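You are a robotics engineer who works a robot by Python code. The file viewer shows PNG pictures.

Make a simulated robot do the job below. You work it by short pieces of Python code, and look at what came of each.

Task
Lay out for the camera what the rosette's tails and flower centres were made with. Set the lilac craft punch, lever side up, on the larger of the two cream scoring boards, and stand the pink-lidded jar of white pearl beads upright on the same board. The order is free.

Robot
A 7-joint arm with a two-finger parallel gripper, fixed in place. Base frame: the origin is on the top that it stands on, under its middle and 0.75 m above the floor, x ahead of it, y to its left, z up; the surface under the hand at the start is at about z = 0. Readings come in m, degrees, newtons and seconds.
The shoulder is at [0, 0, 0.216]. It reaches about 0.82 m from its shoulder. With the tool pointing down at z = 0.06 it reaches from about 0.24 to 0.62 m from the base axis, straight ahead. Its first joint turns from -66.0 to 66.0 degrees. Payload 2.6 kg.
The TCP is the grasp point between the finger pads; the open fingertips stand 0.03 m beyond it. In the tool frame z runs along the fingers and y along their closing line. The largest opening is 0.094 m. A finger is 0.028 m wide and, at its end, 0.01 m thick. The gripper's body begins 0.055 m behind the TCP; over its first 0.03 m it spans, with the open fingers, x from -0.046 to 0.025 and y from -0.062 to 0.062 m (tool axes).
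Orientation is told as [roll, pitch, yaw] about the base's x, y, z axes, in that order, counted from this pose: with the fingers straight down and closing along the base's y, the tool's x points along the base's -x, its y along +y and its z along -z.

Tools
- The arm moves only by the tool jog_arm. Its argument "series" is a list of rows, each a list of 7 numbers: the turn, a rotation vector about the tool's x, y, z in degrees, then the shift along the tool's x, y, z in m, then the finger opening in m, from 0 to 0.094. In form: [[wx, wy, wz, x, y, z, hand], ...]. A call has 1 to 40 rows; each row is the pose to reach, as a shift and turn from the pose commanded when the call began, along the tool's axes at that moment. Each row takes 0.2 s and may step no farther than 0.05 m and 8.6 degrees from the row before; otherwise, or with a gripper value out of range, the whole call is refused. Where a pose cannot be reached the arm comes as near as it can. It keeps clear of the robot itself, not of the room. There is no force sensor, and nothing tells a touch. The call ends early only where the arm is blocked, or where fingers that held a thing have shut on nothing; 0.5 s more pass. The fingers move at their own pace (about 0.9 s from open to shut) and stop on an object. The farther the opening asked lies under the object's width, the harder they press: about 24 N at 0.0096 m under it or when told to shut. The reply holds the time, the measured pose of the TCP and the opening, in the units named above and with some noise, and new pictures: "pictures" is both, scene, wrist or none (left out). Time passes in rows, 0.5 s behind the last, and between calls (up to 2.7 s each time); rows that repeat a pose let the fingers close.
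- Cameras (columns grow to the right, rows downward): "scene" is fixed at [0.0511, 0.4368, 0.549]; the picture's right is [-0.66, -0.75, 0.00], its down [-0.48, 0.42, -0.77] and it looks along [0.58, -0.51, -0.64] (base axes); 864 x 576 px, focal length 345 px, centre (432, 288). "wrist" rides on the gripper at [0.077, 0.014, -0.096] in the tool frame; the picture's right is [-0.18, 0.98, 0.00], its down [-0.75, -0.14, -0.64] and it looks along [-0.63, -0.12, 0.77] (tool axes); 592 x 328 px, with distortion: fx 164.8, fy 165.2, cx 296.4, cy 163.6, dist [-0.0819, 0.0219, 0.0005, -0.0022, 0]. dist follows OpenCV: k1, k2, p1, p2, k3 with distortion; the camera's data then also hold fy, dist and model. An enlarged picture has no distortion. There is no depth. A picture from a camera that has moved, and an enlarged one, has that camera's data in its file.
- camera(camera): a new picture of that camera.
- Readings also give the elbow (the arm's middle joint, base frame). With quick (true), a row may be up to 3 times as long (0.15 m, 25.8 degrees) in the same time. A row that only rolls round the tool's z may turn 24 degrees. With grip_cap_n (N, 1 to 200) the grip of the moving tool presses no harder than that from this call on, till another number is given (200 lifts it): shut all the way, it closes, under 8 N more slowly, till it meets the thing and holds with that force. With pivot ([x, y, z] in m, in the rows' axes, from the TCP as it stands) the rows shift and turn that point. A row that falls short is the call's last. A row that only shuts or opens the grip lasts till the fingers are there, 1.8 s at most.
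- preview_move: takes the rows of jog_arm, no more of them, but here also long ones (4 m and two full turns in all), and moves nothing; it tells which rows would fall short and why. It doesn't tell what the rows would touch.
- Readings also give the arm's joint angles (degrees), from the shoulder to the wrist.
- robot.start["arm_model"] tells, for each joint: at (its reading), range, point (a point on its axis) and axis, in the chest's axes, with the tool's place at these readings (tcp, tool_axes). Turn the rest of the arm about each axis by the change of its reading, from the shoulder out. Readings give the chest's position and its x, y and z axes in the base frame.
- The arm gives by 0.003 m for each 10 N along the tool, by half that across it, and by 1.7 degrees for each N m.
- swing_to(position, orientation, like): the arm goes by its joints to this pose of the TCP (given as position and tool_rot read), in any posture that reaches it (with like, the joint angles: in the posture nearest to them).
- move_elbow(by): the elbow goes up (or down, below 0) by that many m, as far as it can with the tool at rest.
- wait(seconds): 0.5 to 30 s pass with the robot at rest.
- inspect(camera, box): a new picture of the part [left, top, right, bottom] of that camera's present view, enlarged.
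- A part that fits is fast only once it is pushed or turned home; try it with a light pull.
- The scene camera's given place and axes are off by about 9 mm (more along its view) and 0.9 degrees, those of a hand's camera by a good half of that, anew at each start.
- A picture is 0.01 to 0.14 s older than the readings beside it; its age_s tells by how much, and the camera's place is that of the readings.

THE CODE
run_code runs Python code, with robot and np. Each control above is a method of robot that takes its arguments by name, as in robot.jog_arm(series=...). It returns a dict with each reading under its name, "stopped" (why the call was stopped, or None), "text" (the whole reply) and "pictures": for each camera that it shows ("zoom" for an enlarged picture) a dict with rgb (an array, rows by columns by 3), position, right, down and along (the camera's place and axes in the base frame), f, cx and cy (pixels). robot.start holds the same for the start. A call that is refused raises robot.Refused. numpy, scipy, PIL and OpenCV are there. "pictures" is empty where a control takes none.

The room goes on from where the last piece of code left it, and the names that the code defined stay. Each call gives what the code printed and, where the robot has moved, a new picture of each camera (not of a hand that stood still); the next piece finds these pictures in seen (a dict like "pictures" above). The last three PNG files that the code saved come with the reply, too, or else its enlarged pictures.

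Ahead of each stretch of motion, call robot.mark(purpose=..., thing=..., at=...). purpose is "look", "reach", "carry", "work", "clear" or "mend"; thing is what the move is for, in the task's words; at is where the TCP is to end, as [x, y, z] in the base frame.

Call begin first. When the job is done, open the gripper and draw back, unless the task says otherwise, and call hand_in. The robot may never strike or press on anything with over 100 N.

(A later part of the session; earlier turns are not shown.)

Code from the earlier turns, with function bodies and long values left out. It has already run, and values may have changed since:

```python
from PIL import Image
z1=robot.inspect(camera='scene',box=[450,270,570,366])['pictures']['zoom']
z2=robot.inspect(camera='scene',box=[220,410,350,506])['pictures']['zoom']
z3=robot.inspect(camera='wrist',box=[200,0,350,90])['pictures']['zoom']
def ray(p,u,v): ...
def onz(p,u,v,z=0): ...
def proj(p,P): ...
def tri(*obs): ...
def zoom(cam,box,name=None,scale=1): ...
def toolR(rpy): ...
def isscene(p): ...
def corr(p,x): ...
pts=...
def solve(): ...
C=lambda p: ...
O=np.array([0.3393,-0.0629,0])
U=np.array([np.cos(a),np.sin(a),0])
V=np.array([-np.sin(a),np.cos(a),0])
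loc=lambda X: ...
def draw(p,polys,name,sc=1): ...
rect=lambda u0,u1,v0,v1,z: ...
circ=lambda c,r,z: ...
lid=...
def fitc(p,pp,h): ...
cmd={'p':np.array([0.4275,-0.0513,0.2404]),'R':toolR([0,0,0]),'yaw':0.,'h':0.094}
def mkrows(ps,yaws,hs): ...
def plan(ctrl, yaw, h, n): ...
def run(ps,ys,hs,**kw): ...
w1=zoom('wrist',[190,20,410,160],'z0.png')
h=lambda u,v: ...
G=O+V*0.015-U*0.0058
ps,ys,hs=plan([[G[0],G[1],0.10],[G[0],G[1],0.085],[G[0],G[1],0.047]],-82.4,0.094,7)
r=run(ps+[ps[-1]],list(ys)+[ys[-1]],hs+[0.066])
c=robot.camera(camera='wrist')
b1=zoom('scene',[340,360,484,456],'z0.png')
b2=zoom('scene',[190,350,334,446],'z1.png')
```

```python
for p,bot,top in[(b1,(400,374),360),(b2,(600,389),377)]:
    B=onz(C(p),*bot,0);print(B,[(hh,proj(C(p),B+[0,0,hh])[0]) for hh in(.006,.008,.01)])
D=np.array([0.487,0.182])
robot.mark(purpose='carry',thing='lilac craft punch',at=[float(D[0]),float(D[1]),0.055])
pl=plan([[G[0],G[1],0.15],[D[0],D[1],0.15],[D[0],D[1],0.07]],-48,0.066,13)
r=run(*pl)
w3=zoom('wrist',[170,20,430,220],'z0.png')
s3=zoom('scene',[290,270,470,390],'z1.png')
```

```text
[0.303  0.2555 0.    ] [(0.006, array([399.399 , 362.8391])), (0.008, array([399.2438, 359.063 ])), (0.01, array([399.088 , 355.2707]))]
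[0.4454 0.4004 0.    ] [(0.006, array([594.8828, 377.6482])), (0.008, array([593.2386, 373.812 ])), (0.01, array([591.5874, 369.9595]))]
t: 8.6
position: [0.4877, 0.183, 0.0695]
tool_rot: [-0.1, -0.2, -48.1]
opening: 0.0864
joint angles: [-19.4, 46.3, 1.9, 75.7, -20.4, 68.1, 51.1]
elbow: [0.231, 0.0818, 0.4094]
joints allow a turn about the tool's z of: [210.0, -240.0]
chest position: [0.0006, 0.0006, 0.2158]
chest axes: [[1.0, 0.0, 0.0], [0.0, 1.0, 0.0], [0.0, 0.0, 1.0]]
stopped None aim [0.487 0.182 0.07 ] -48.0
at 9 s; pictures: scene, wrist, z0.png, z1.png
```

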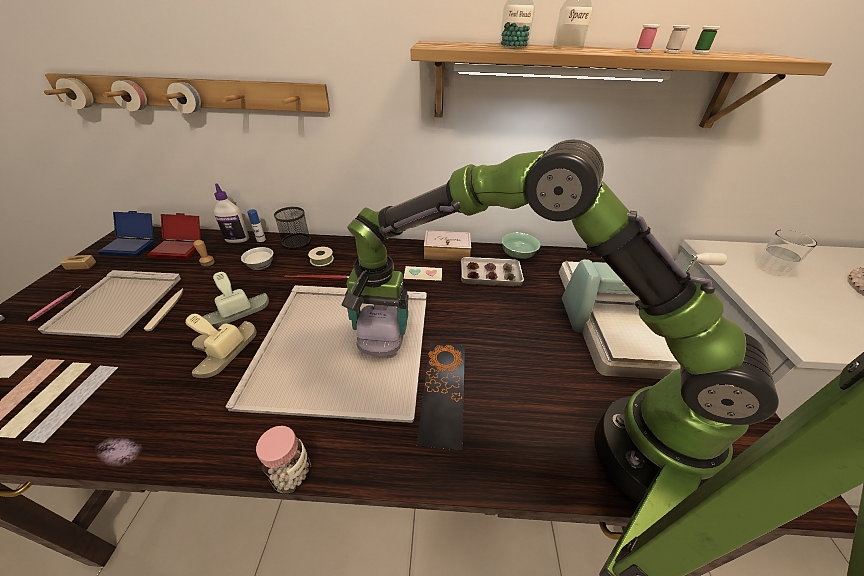

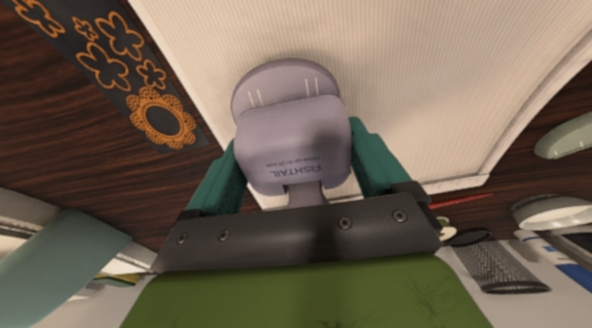

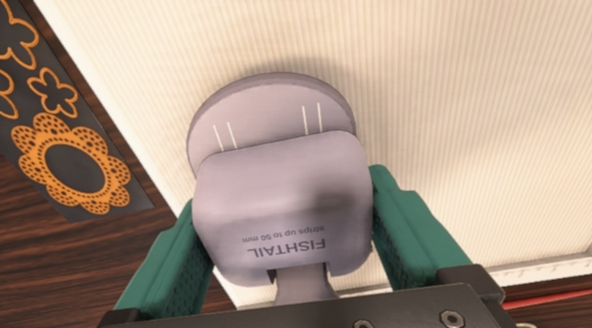

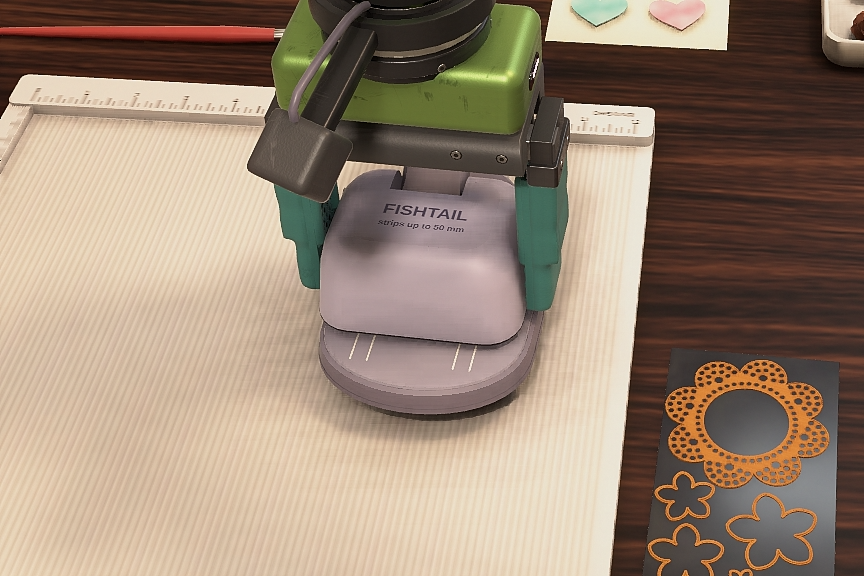

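```python
r=run(*plan([[D[0],D[1],0.054]],-48,0.066,4))
robot.mark(purpose='clear',thing='lilac craft punch',at=[float(D[0]),float(D[1]),0.054])
r=run([cmd['p']],[cmd['yaw']],[0.094])
s3=zoom('scene',[290,270,470,390],'z1.png')
for hh in [.08,.09,.095,.1]: print(hh,fitc(z2,lid,hh))
for hh in (0,.003,.006):print(fitc(z2,[(390,488),(420,499),(460,497),(500,482),(545,447),(575,405),(589,360)],hh))
J=fitc(z2,lid,.094)[0]
draw(z2,[circ(J,.0243,.094),circ(J,.025,.079),circ(J,.029,.065),circ(J,.029,.003)],'z0.png')
```

```text
t: 9.6
position: [0.4874, 0.1816, 0.0546]
tool_rot: [-0.1, -0.2, -48.1]
opening: 0.0864
joint angles: [-19.4, 47.4, 1.9, 76.5, -19.8, 65.8, 51.9]
elbow: [0.2327, 0.0818, 0.4055]
joints allow a turn about the tool's z of: [210.0, -240.0]
chest position: [0.0006, 0.0006, 0.2158]
chest axes: [[1.0, 0.0, 0.0], [0.0, 1.0, 0.0], [0.0, 0.0, 1.0]]
stopped None aim [0.487 0.182 0.054] -48.0
t: 10.4
position: [0.4867, 0.1821, 0.0541]
tool_rot: [-0.1, -0.2, -48.1]
opening: 0.0942
joint angles: [-19.4, 47.8, 1.9, 76.3, -19.7, 65.7, 52.0]
elbow: [0.2328, 0.0829, 0.4031]
joints allow a turn about the tool's z of: [210.0, -240.0]
chest position: [0.0006, 0.0006, 0.2158]
chest axes: [[1.0, 0.0, 0.0], [0.0, 1.0, 0.0], [0.0, 0.0, 1.0]]
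stopped None aim [0.487 0.182 0.054] -48.0
0.08 (array([0.3601, 0.4392, 0.0249]), np.float64(0.00017015618143048037))
0.09 (array([0.3534, 0.4392, 0.0244]), np.float64(0.00016656407419804797))
0.095 (array([0.3501, 0.4393, 0.0241]), np.float64(0.00016476802058180978))
0.1 (array([0.3468, 0.4393, 0.0238]), np.float64(0.0001629719669655911))
(array([0.3519, 0.439 , 0.0288]), np.float64(7.256829545226228e-05))
(array([0.3503, 0.439 , 0.0287]), np.float64(7.217510959739334e-05))
(array([0.3486, 0.4391, 0.0285]), np.float64(7.178192374250637e-05))
at 10 s; pictures: scene, wrist, z1.png, z0.png
```

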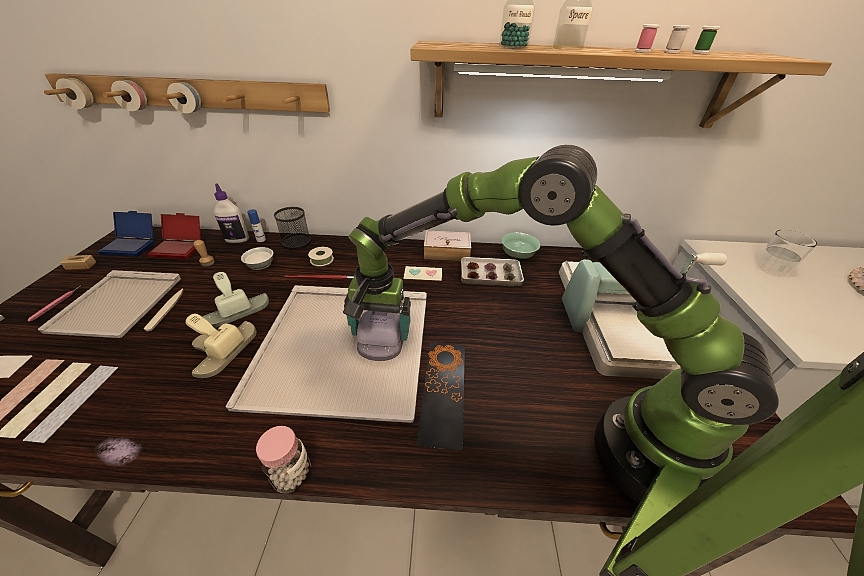

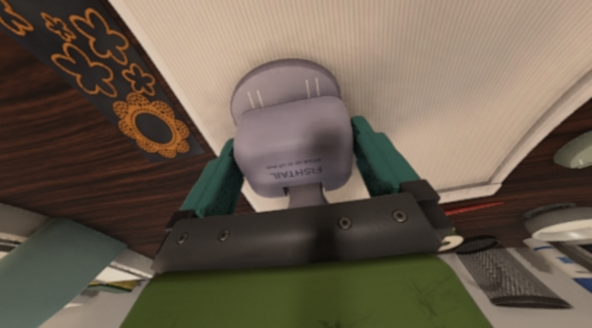

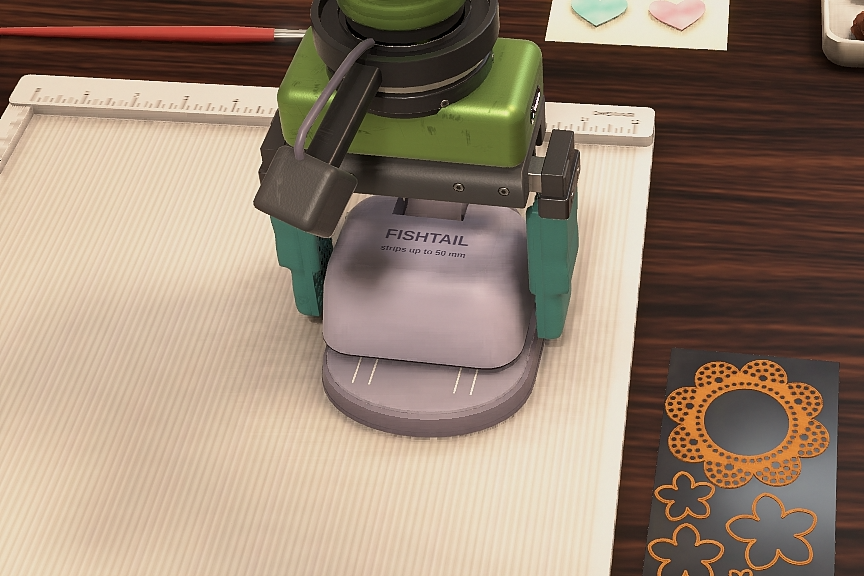

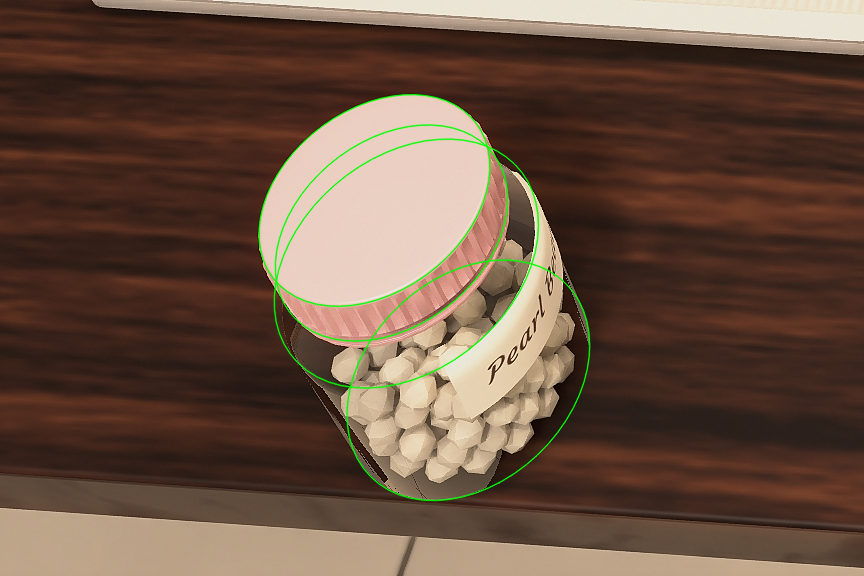

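```python
from math import comb
def bez(cp,x): 
    k=len(cp)-1;return sum(comb(k,i)*x**i*(1-x)**(k-i)*np.array(cp[i],float) for i in range(k+1))
up=plan([[D[0],D[1],0.115]],-48,0.094,4)
A=np.array([D[0],D[1],0.115])
n=12;t=np.arange(1,n+1)/n;e=t*t*(3-2*t)
cp=[A,[D[0]-.01,D[1]+.02,0.17],[J[0]+.01,J[1]-.02,0.19],[J[0],J[1],0.145]]
ps=[bez(cp,x) for x in e];ys=list(-48+28*e);hs=[0.094]*n
print(np.linalg.norm(np.diff([A]+ps,axis=0),axis=1).max())
E=np.array([0.492,0.325])
pv=robot.preview_move(series=mkrows(up[0]+ps+[np.array(q) for q in([J[0],J[1],.052],[J[0],J[1],.11],[E[0],E[1],.11],[E[0],E[1],.059],[E[0],E[1],.16])],list(up[1])+ys+[-20,-20,-40,-40,-40],[.094]*21));print(pv['text'])
if 'every row is in reach' in pv['text']:
    robot.mark(purpose='clear',thing='lilac craft punch',at=[float(x) for x in A])
    run(*up)
    robot.mark(purpose='reach',thing='pink-lidded jar of white pearl beads',at=[float(J[0]),float(J[1]),0.052])
    r=run(ps,ys,hs)
    w4=zoom('wrist',[190,20,410,180],'z0.png')
    s4=zoom('scene',[170,350,410,510],'z1.png')
```

```text
0.049556347631594416
every row is in reach
t: 11.6
position: [0.4868, 0.1835, 0.1152]
tool_rot: [-0.1, -0.2, -48.1]
opening: 0.0942
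joint angles: [-19.8, 42.4, 1.2, 73.7, -22.2, 75.5, 48.2]
elbow: [0.2145, 0.0796, 0.4251]
joints allow a turn about the tool's z of: [210.0, -240.0]
chest position: [0.0006, 0.0006, 0.2158]
chest axes: [[1.0, 0.0, 0.0], [0.0, 1.0, 0.0], [0.0, 0.0, 1.0]]
stopped None aim [0.487 0.182 0.115] -48.0
t: 14.3
position: [0.3506, 0.4389, 0.1442]
tool_rot: [-0.2, 0.0, -20.1]
opening: 0.0942
joint angles: [-47.9, 50.2, 7.5, 54.3, -32.8, 90.8, 47.4]
elbow: [0.169, 0.1907, 0.3928]
joints allow a turn about the tool's z of: [130.0, -230.0]
chest position: [0.0006, 0.0006, 0.2158]
chest axes: [[1.0, 0.0, 0.0], [0.0, 1.0, 0.0], [0.0, 0.0, 1.0]]
stopped None aim [0.3508 0.4393 0.145 ] -20.0
at 14 s; pictures: scene, wrist, z0.png, z1.png
```

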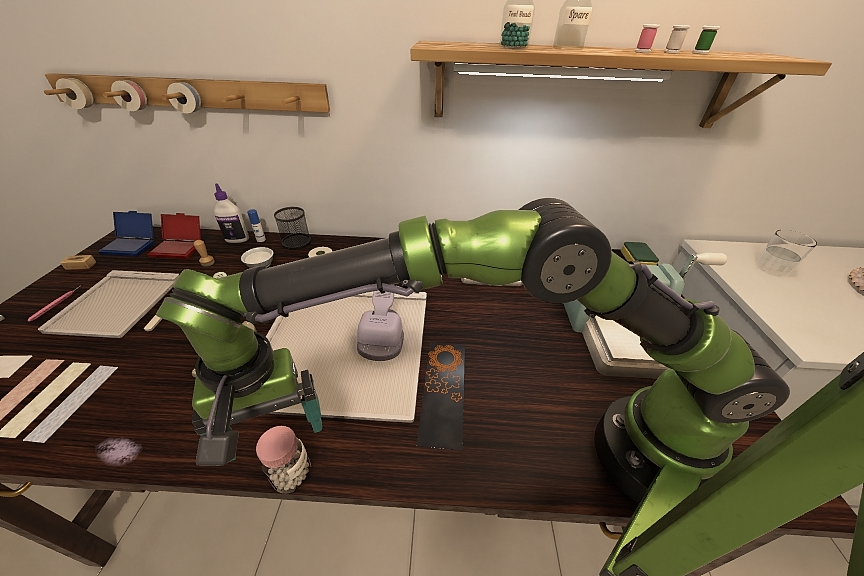

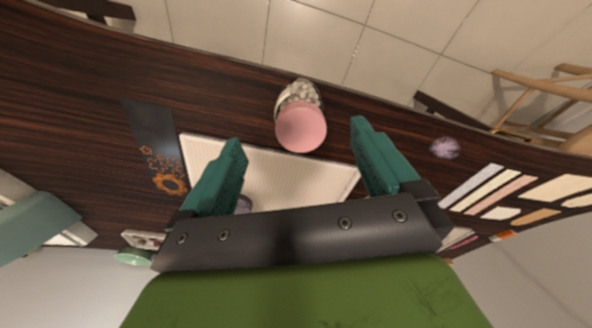

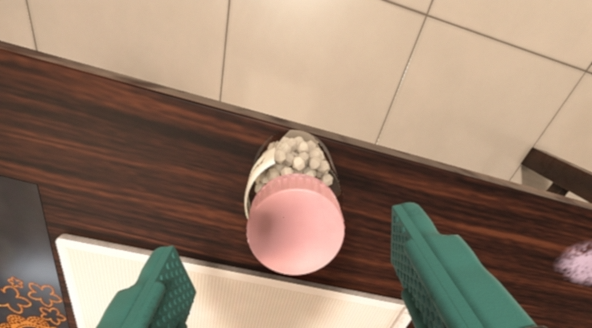

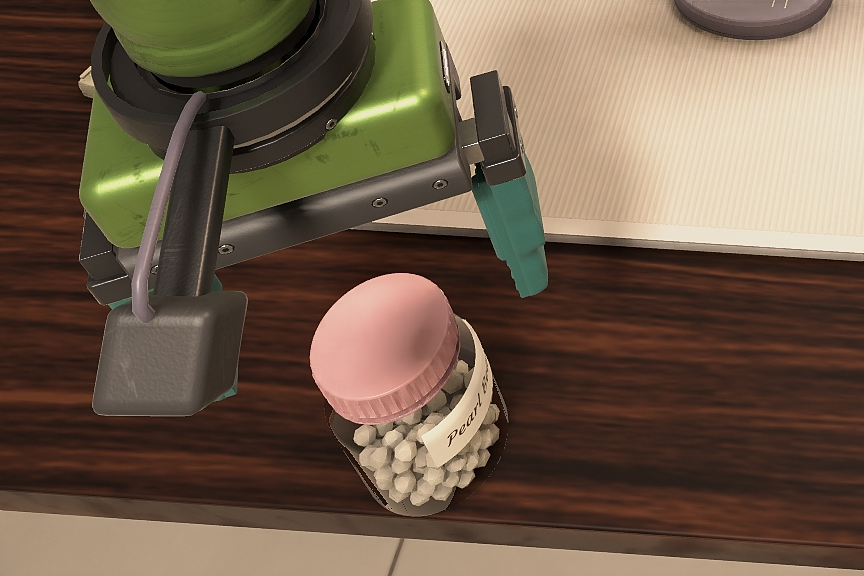

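```python
lw=[(247,232),(254,255),(272,271),(295,276),(320,269),(338,252),(345,228),(337,206),(318,192),(295,188),(271,194),(254,210)]
for hh in [.085,.09,.094,.1]: print(hh,fitc(w4,lw,hh),fitc(z2,lid,hh)[0])
print(onz(C(w4),56,235,.007),onz(C(b1),444,362,.007))
Pt=np.array(r['position']);Rt=toolR(r['tool_rot'])
tips=[[Pt+Rt@np.array([x,sy*y,.03]) for x,y in[(-.013,.047),(.013,.047),(.013,.057),(-.013,.057)]] for sy in(1,-1)]
draw(w4,[circ(J,.0243,.094),circ(J,.029,.06),circ(J,.029,.003)]+tips,'z0.png',2)
draw(s4,tips,'z1.png')
```

```text
0.085 (array([0.3584, 0.4412, 0.0265]), np.float64(0.00023917797921990298)) [0.3567 0.4392 0.0246]
0.09 (array([0.3559, 0.4424, 0.0256]), np.float64(0.00023127909082893013)) [0.3534 0.4392 0.0244]
0.094 (array([0.3539, 0.4434, 0.0249]), np.float64(0.00022495998011616471)) [0.3508 0.4393 0.0242]
0.1 (array([0.3509, 0.445 , 0.0239]), np.float64(0.00021548131404699935)) [0.3468 0.4393 0.0238]
[0.296  0.2534 0.007 ] [0.2945 0.2461 0.007 ]
at 14 s; pictures: z0.png, z1.png
```

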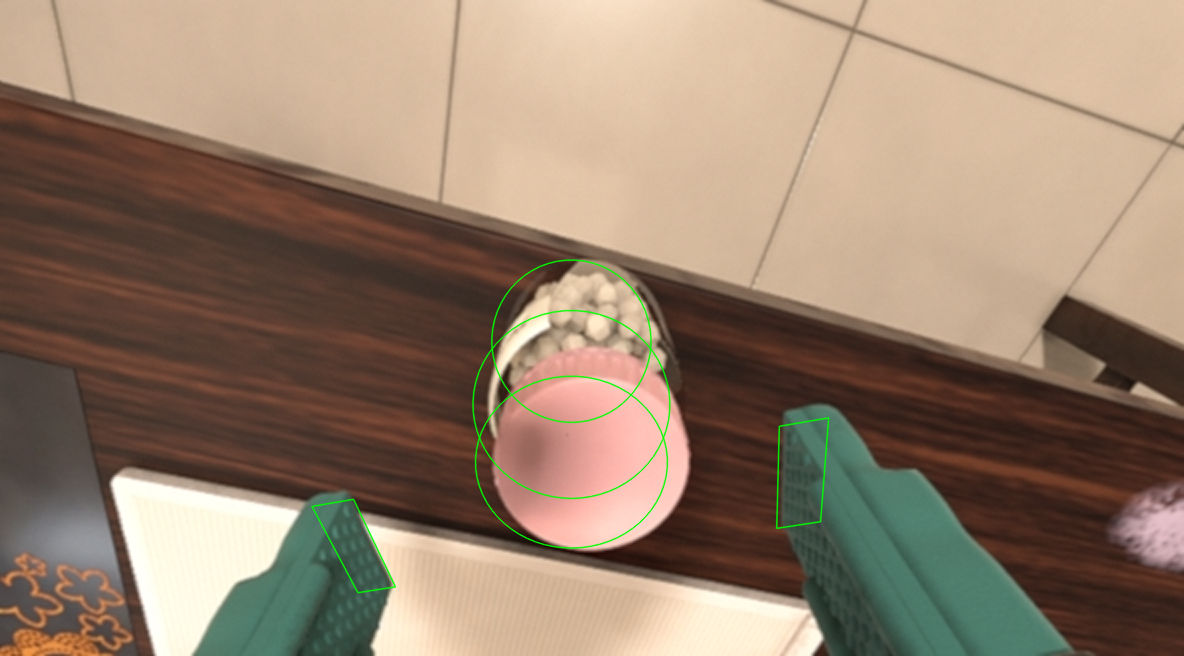

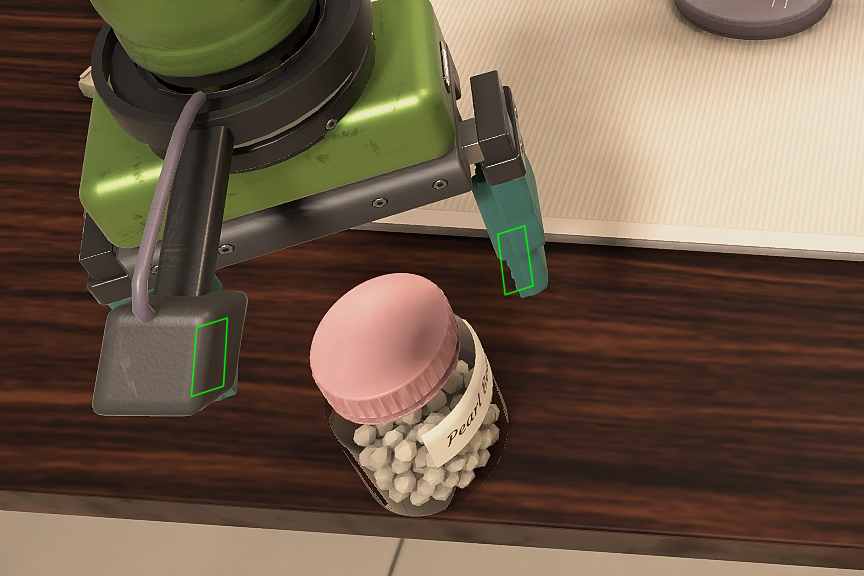

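```python
J=np.array([0.3536,0.4436])
robot.mark(purpose='reach',thing='pink-lidded jar of white pearl beads',at=[float(J[0]),float(J[1]),0.054])
ps,ys,hs=plan([[J[0],J[1],0.125],[J[0],J[1],0.09],[J[0],J[1],0.054]],-20,0.094,6)
r=run(ps,ys,hs)
r=run([cmd['p']],[cmd['yaw']],[0.044])
w5=zoom('wrist',[170,20,430,220],'z0.png')
s5=zoom('scene',[170,350,410,510],'z1.png')
```

```text
t: 16.0
position: [0.3547, 0.4441, 0.0543]
tool_rot: [-0.2, 0.0, -20.2]
opening: 0.0942
joint angles: [-46.6, 57.7, 10.0, 57.8, -31.1, 77.1, 54.3]
elbow: [0.188, 0.2022, 0.3602]
joints allow a turn about the tool's z of: [130.0, -240.0]
chest position: [0.0006, 0.0006, 0.2158]
chest axes: [[1.0, 0.0, 0.0], [0.0, 1.0, 0.0], [0.0, 0.0, 1.0]]
stopped None aim [0.3536 0.4436 0.054 ] -20.0
t: 16.9
position: [0.3547, 0.444, 0.0541]
tool_rot: [-0.1, 0.0, -20.2]
opening: 0.0574
joint angles: [-46.6, 57.7, 10.0, 57.9, -31.0, 77.1, 54.4]
elbow: [0.188, 0.2022, 0.3602]
joints allow a turn about the tool's z of: [130.0, -240.0]
chest position: [0.0006, 0.0006, 0.2158]
chest axes: [[1.0, 0.0, 0.0], [0.0, 1.0, 0.0], [0.0, 0.0, 1.0]]
stopped None aim [0.3536 0.4436 0.054 ] -20.0
at 17 s; pictures: scene, wrist, z0.png, z1.png
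```

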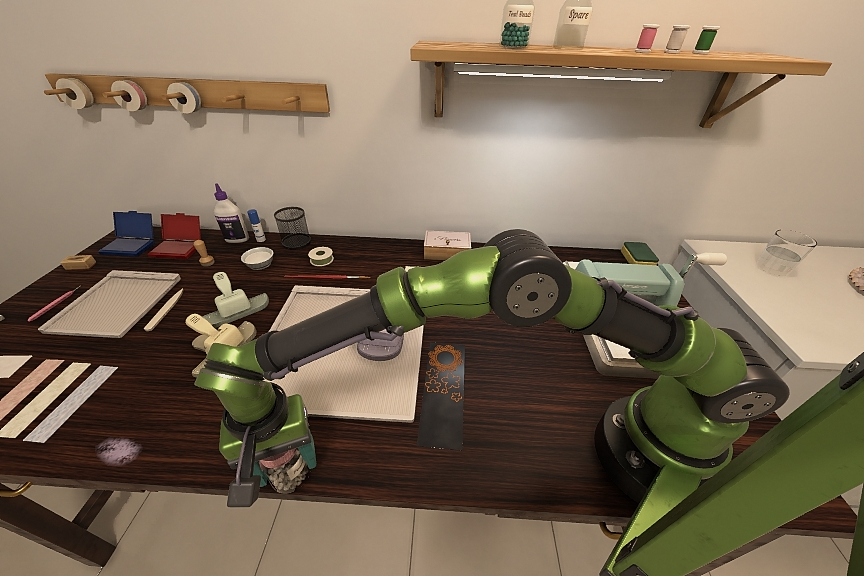

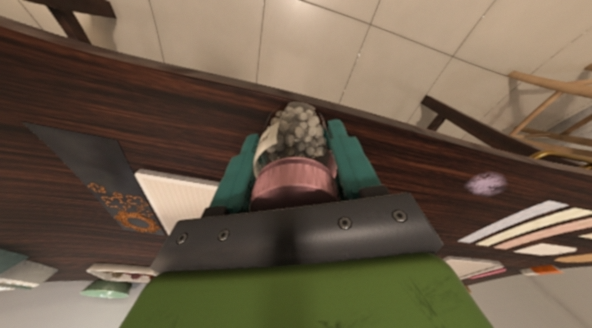

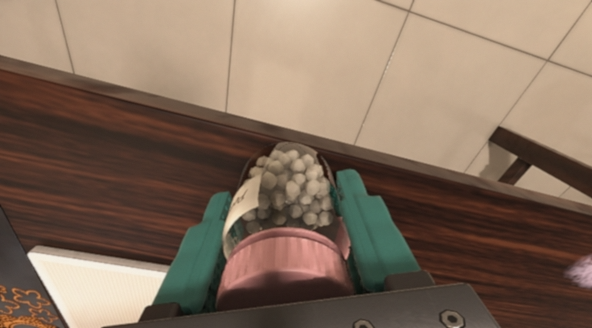

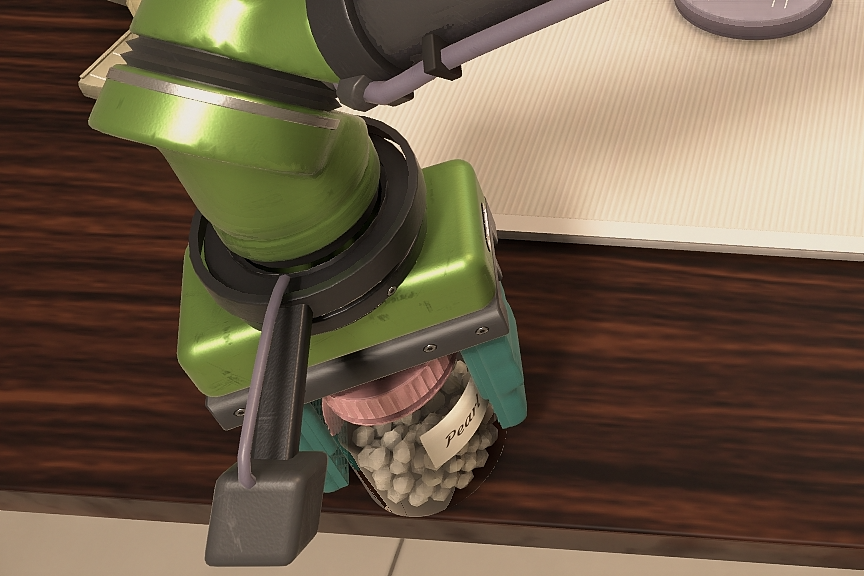

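```python
robot.mark(purpose='carry',thing='pink-lidded jar of white pearl beads',at=[float(E[0]),float(E[1]),0.061])
r=run(*plan([[J[0],J[1],0.125],[E[0],E[1],0.125],[E[0],E[1],0.073]],-40,0.044,11))
w6=zoom('wrist',[170,20,430,220],'z0.png')
s6=zoom('scene',[210,280,450,440],'z1.png')
```

```text
t: 18.7
position: [0.4643, 0.3486, 0.1043]
tool_rot: [0.2, 0.3, -34.3]
opening: 0.0438
joint angles: [-34.5, 57.0, 5.6, 48.9, -30.5, 88.4, 47.1]
elbow: [0.226, 0.1604, 0.3615]
joints allow a turn about the tool's z of: [170.0, -230.0]
chest position: [0.0006, 0.0006, 0.2158]
chest axes: [[1.0, 0.0, 0.0], [0.0, 1.0, 0.0], [0.0, 0.0, 1.0]]
stopped in row 8: the held thing left the tool; the commanded pose is now the measured one
stopped stopped in row 8: the held thing left the tool; the commanded pose is now the measured one aim [0.492 0.325 0.073] -40.0
at 19 s; pictures: scene, wrist, z0.png, z1.png
```

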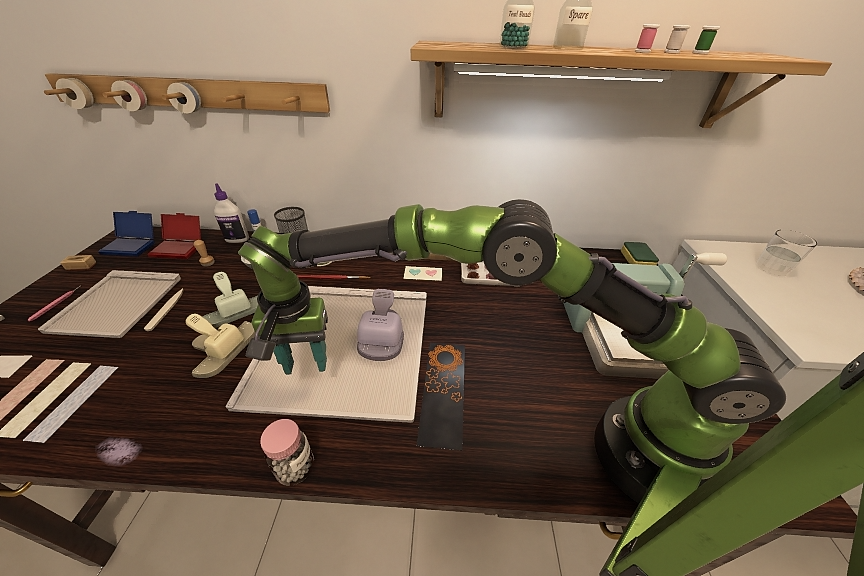

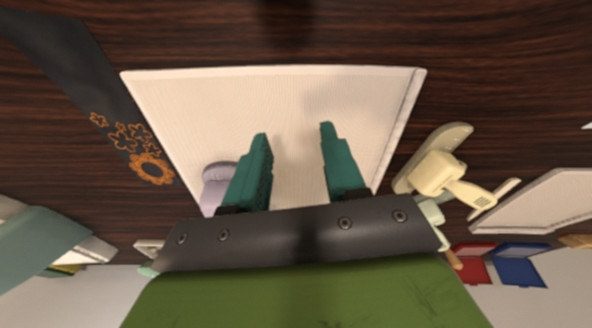

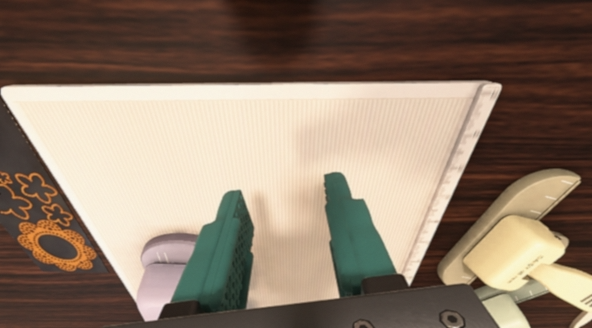

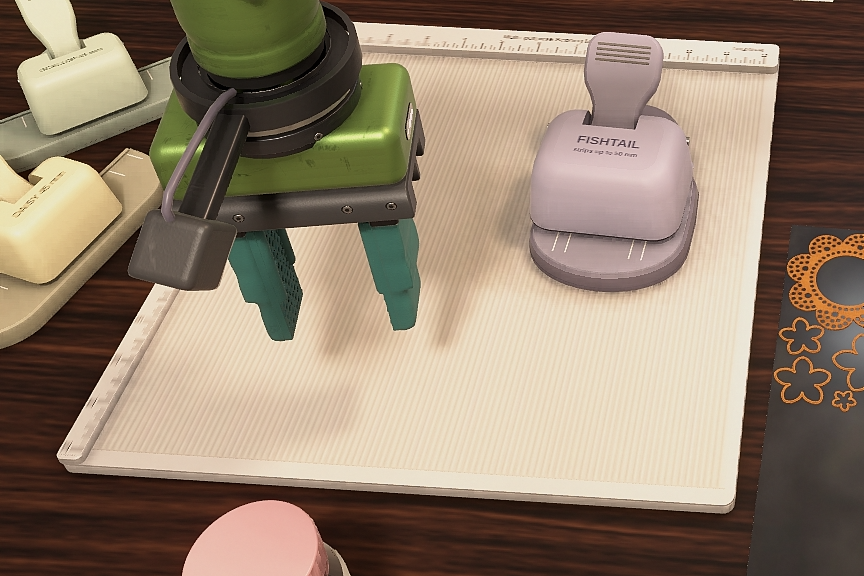

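```python
cmd.update(p=np.array(r['position']),R=toolR(r['tool_rot']),yaw=r['tool_rot'][2],h=0.044)
j2=zoom('scene',[220,405,350,501],'z0.png')
# earlier grasp pictures with model
Pt=np.array([0.3547,0.444,0.0541]);Rt=toolR([-.1,0,-20.2])
tips=[[Pt+Rt@np.array([x,sy*.0287,z]) for x,z in[(-.014,.03),(.014,.03),(.014,-.04),(-.014,-.04)]] for sy in(1,-1)]
draw(w5,[circ(J,.0245,.094),circ(J,.025,.079),circ(J,.029,.06),circ(J,.029,.003)]+tips,'z1.png',2)
Image.fromarray(s5['rgb'][300:540,260:620]).resize((1080,720),Image.BICUBIC).save('z2.png')
```

```text
at 19 s; pictures: z0.png, z1.png, z2.png
```

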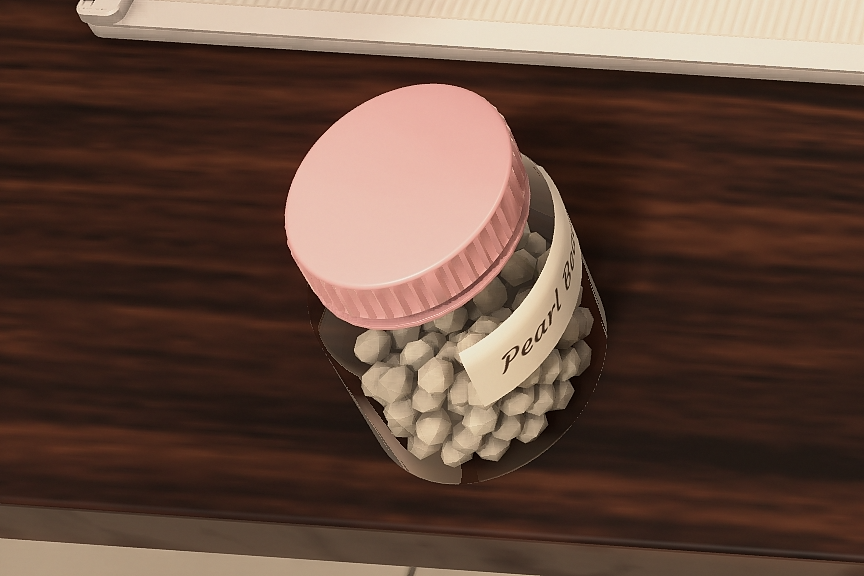

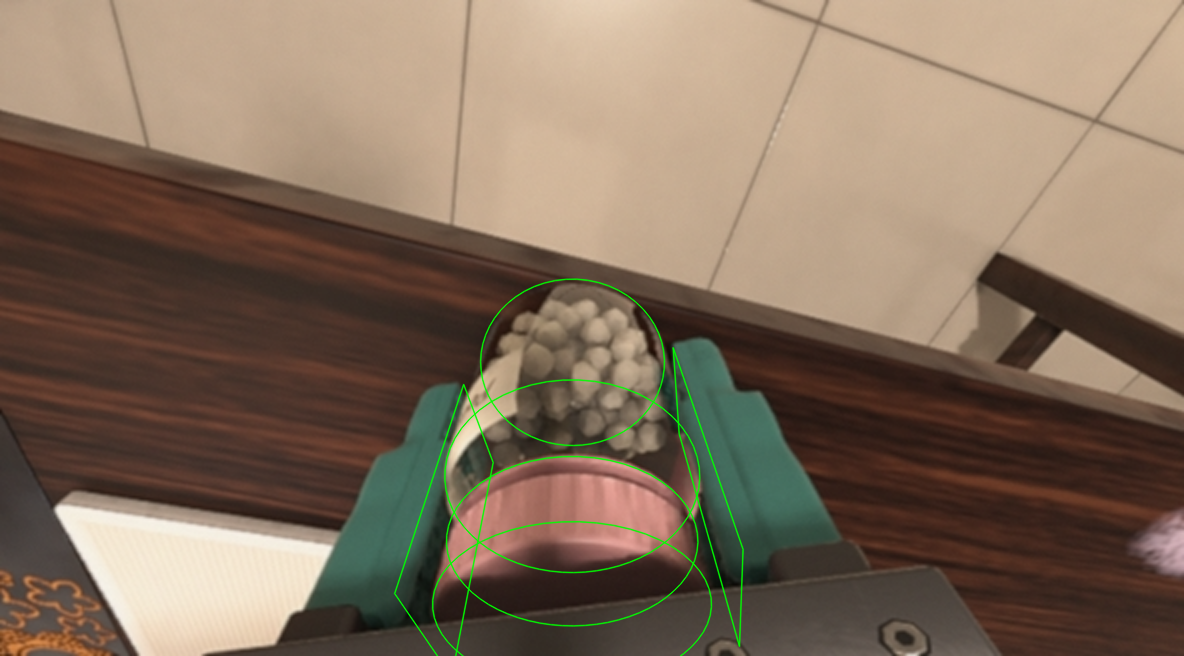

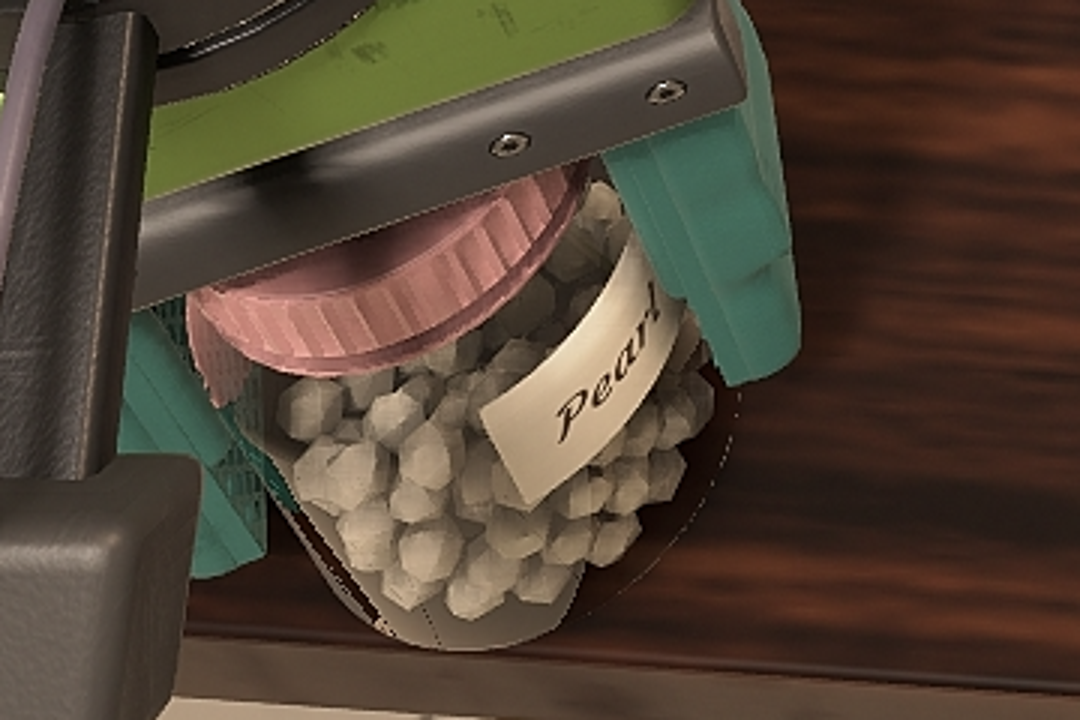

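```python
lid2=[(285,215),(296,175),(330,128),(380,95),(435,84),(485,100),(512,150),(500,200),(462,246),(410,279),(358,288),(308,270)]
n_=fitc(j2,lid2,.094);o_=fitc(z2,lid,.094);print(n_,o_)
d=n_[0][:2]-o_[0][:2];print(d,Rt[:2,:2].T@d)
Jn=n_[0]
draw(j2,[circ(Jn,.0243,.094),circ(Jn,.025,.079),circ(Jn,.029,.06),circ(Jn,.029,.003)],'z0.png')
```

```text
(array([0.3573, 0.431 , 0.0242]), np.float64(0.00014697388207716365)) (array([0.3508, 0.4393, 0.0242]), np.float64(0.00016512723130505805))
[ 0.0066 -0.0083] [-0.009  -0.0055]
at 19 s; pictures: z0.png
```

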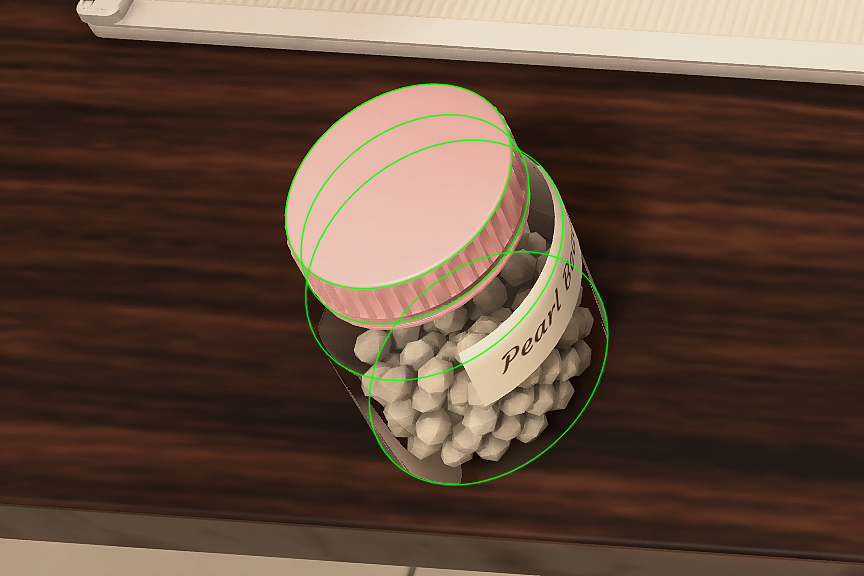

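```python
J2=J+d
robot.mark(purpose='mend',thing='pink-lidded jar of white pearl beads',at=[float(J2[0]),float(J2[1]),0.049])
m=cmd['p'][:2]*.65+J2*.35
r=run(*plan([[m[0],m[1],0.11],[J2[0],J2[1],0.10],[J2[0],J2[1],0.049]],-40,0.094,12))
w7=zoom('wrist',[170,20,430,220])
s7=zoom('scene',[170,350,410,510],'z1.png')
Pt=np.array(r['position'])
draw(w7,[circ(Pt,.0245,.094),circ(Pt,.025,.079),circ(Pt,.029,.06),circ(Pt,.029,.003)],'z0.png',2)
```

```text
t: 21.6
position: [0.3596, 0.4358, 0.0483]
tool_rot: [0.0, 0.0, -40.0]
opening: 0.0939
joint angles: [-47.7, 57.1, 5.3, 59.4, -25.9, 75.0, 71.8]
elbow: [0.1842, 0.203, 0.3601]
joints allow a turn about the tool's z of: [110.0, -260.0]
chest position: [0.0006, 0.0006, 0.2158]
chest axes: [[1.0, 0.0, 0.0], [0.0, 1.0, 0.0], [0.0, 0.0, 1.0]]
stopped None aim [0.3602 0.4353 0.049 ] -40.0
at 22 s; pictures: scene, wrist, z1.png, z0.png
```

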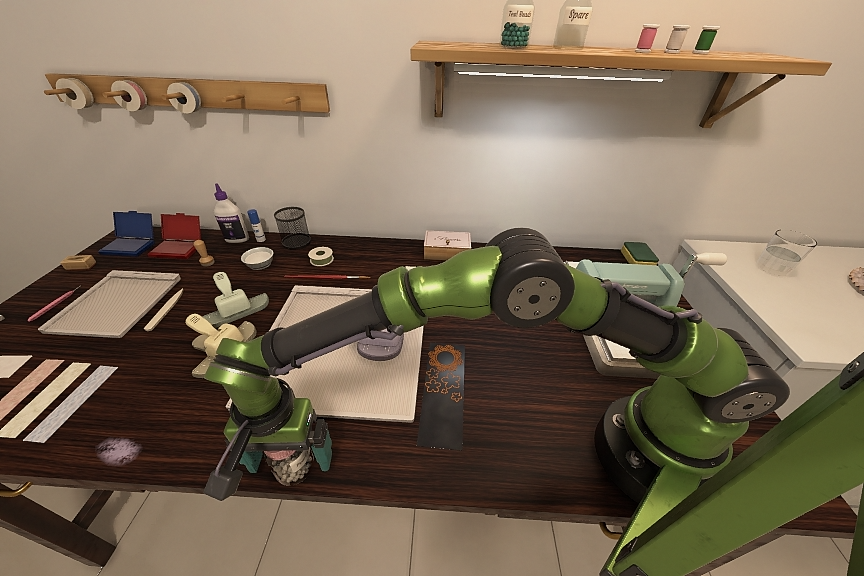

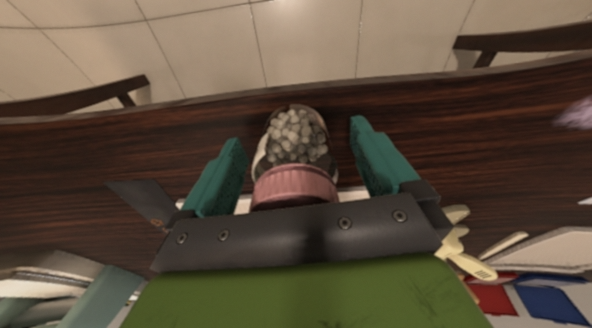

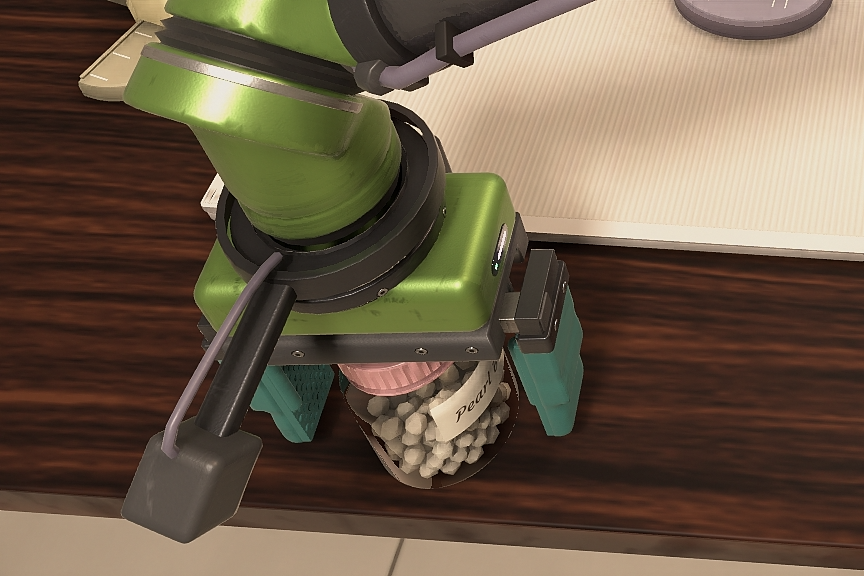

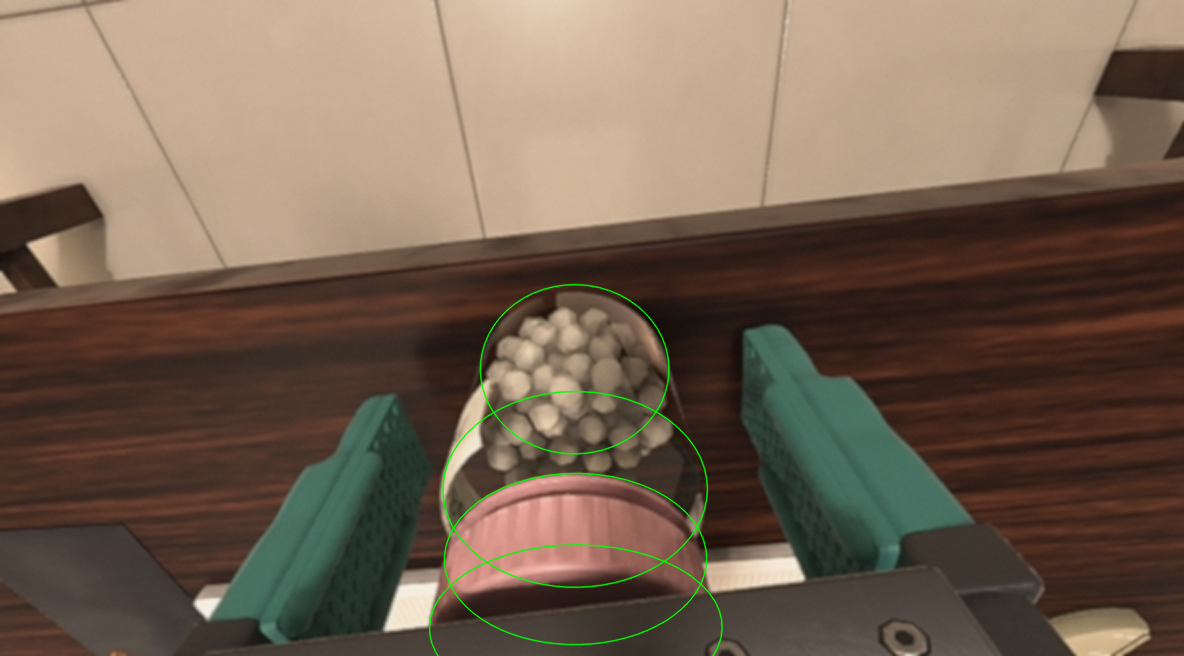

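```python
r=run([cmd['p']],[cmd['yaw']],[0.0])
w8=zoom('wrist',[170,20,430,220])
robot.mark(purpose='carry',thing='pink-lidded jar of white pearl beads',at=[float(E[0]),float(E[1]),0.056])
r=run(*plan([[J2[0],J2[1],0.064]],-40,0.0,4))
w9=zoom('wrist',[170,20,430,220])
s9=zoom('scene',[170,350,410,510],'z1.png')
Image.fromarray(np.hstack([w8['rgb'][:,150:450],w9['rgb'][:,150:450]])).resize((1200,656),Image.BICUBIC).save('z0.png')
```

```text
t: 22.9
position: [0.3594, 0.436, 0.0488]
tool_rot: [0.1, 0.1, -40.2]
opening: 0.0576
joint angles: [-47.8, 57.0, 5.3, 59.4, -25.8, 75.0, 72.0]
elbow: [0.1842, 0.203, 0.3601]
joints allow a turn about the tool's z of: [110.0, -260.0]
chest position: [0.0006, 0.0006, 0.2158]
chest axes: [[1.0, 0.0, 0.0], [0.0, 1.0, 0.0], [0.0, 0.0, 1.0]]
stopped None aim [0.3602 0.4353 0.049 ] -40.0
t: 24.0
position: [0.36, 0.4355, 0.0623]
tool_rot: [0.1, 0.1, -40.2]
opening: 0.0576
joint angles: [-47.9, 55.8, 5.1, 59.1, -26.3, 77.1, 71.1]
elbow: [0.1815, 0.2062, 0.3696]
joints allow a turn about the tool's z of: [110.0, -250.0]
chest position: [0.0006, 0.0006, 0.2158]
chest axes: [[1.0, 0.0, 0.0], [0.0, 1.0, 0.0], [0.0, 0.0, 1.0]]
stopped None aim [0.3602 0.4353 0.064 ] -40.0
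at 24 s; pictures: scene, wrist, z1.png, z0.png
```

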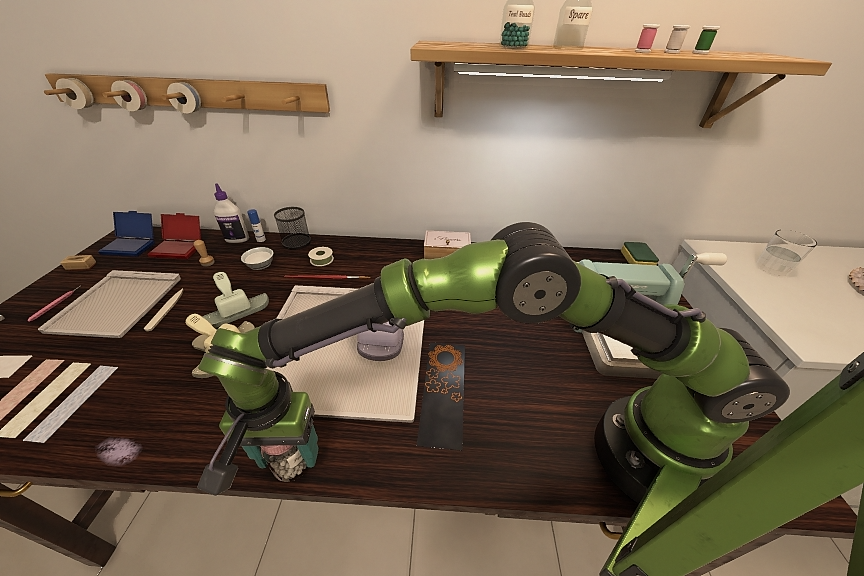

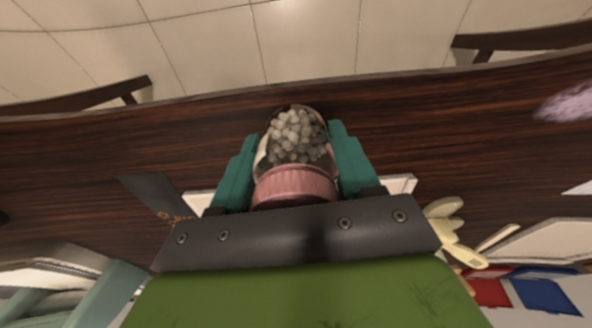

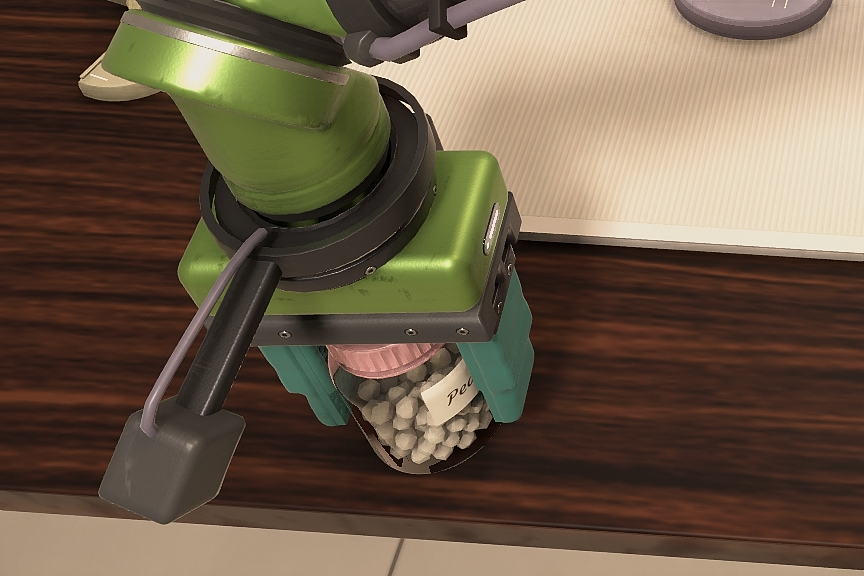

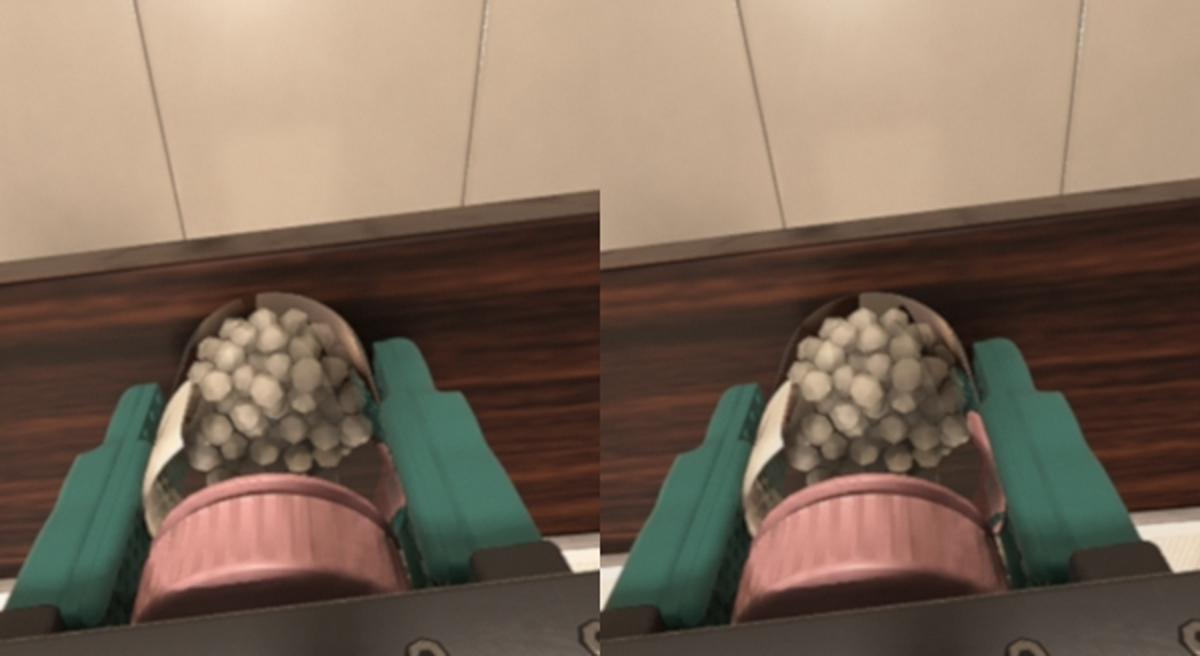

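```python
r=run(*plan([[J2[0]+.015,J2[1]-.012,0.078],[E[0],E[1],0.074],[E[0],E[1],0.072],[E[0],E[1],0.0555]],-40,0.0,15))
w10=zoom('wrist',[170,20,430,220],'z0.png')
s10=zoom('scene',[210,280,450,440],'z1.png')
```

```text
t: 27.1
position: [0.4919, 0.3251, 0.0585]
tool_rot: [0.2, 0.1, -40.2]
opening: 0.0576
joint angles: [-32.0, 62.4, 3.4, 47.0, -27.1, 83.6, 50.7]
elbow: [0.2423, 0.1546, 0.3346]
joints allow a turn about the tool's z of: [140.0, -230.0]
chest position: [0.0006, 0.0006, 0.2158]
chest axes: [[1.0, 0.0, 0.0], [0.0, 1.0, 0.0], [0.0, 0.0, 1.0]]
stopped None aim [0.492  0.325  0.0555] -40.0
at 27 s; pictures: scene, wrist, z0.png, z1.png
```

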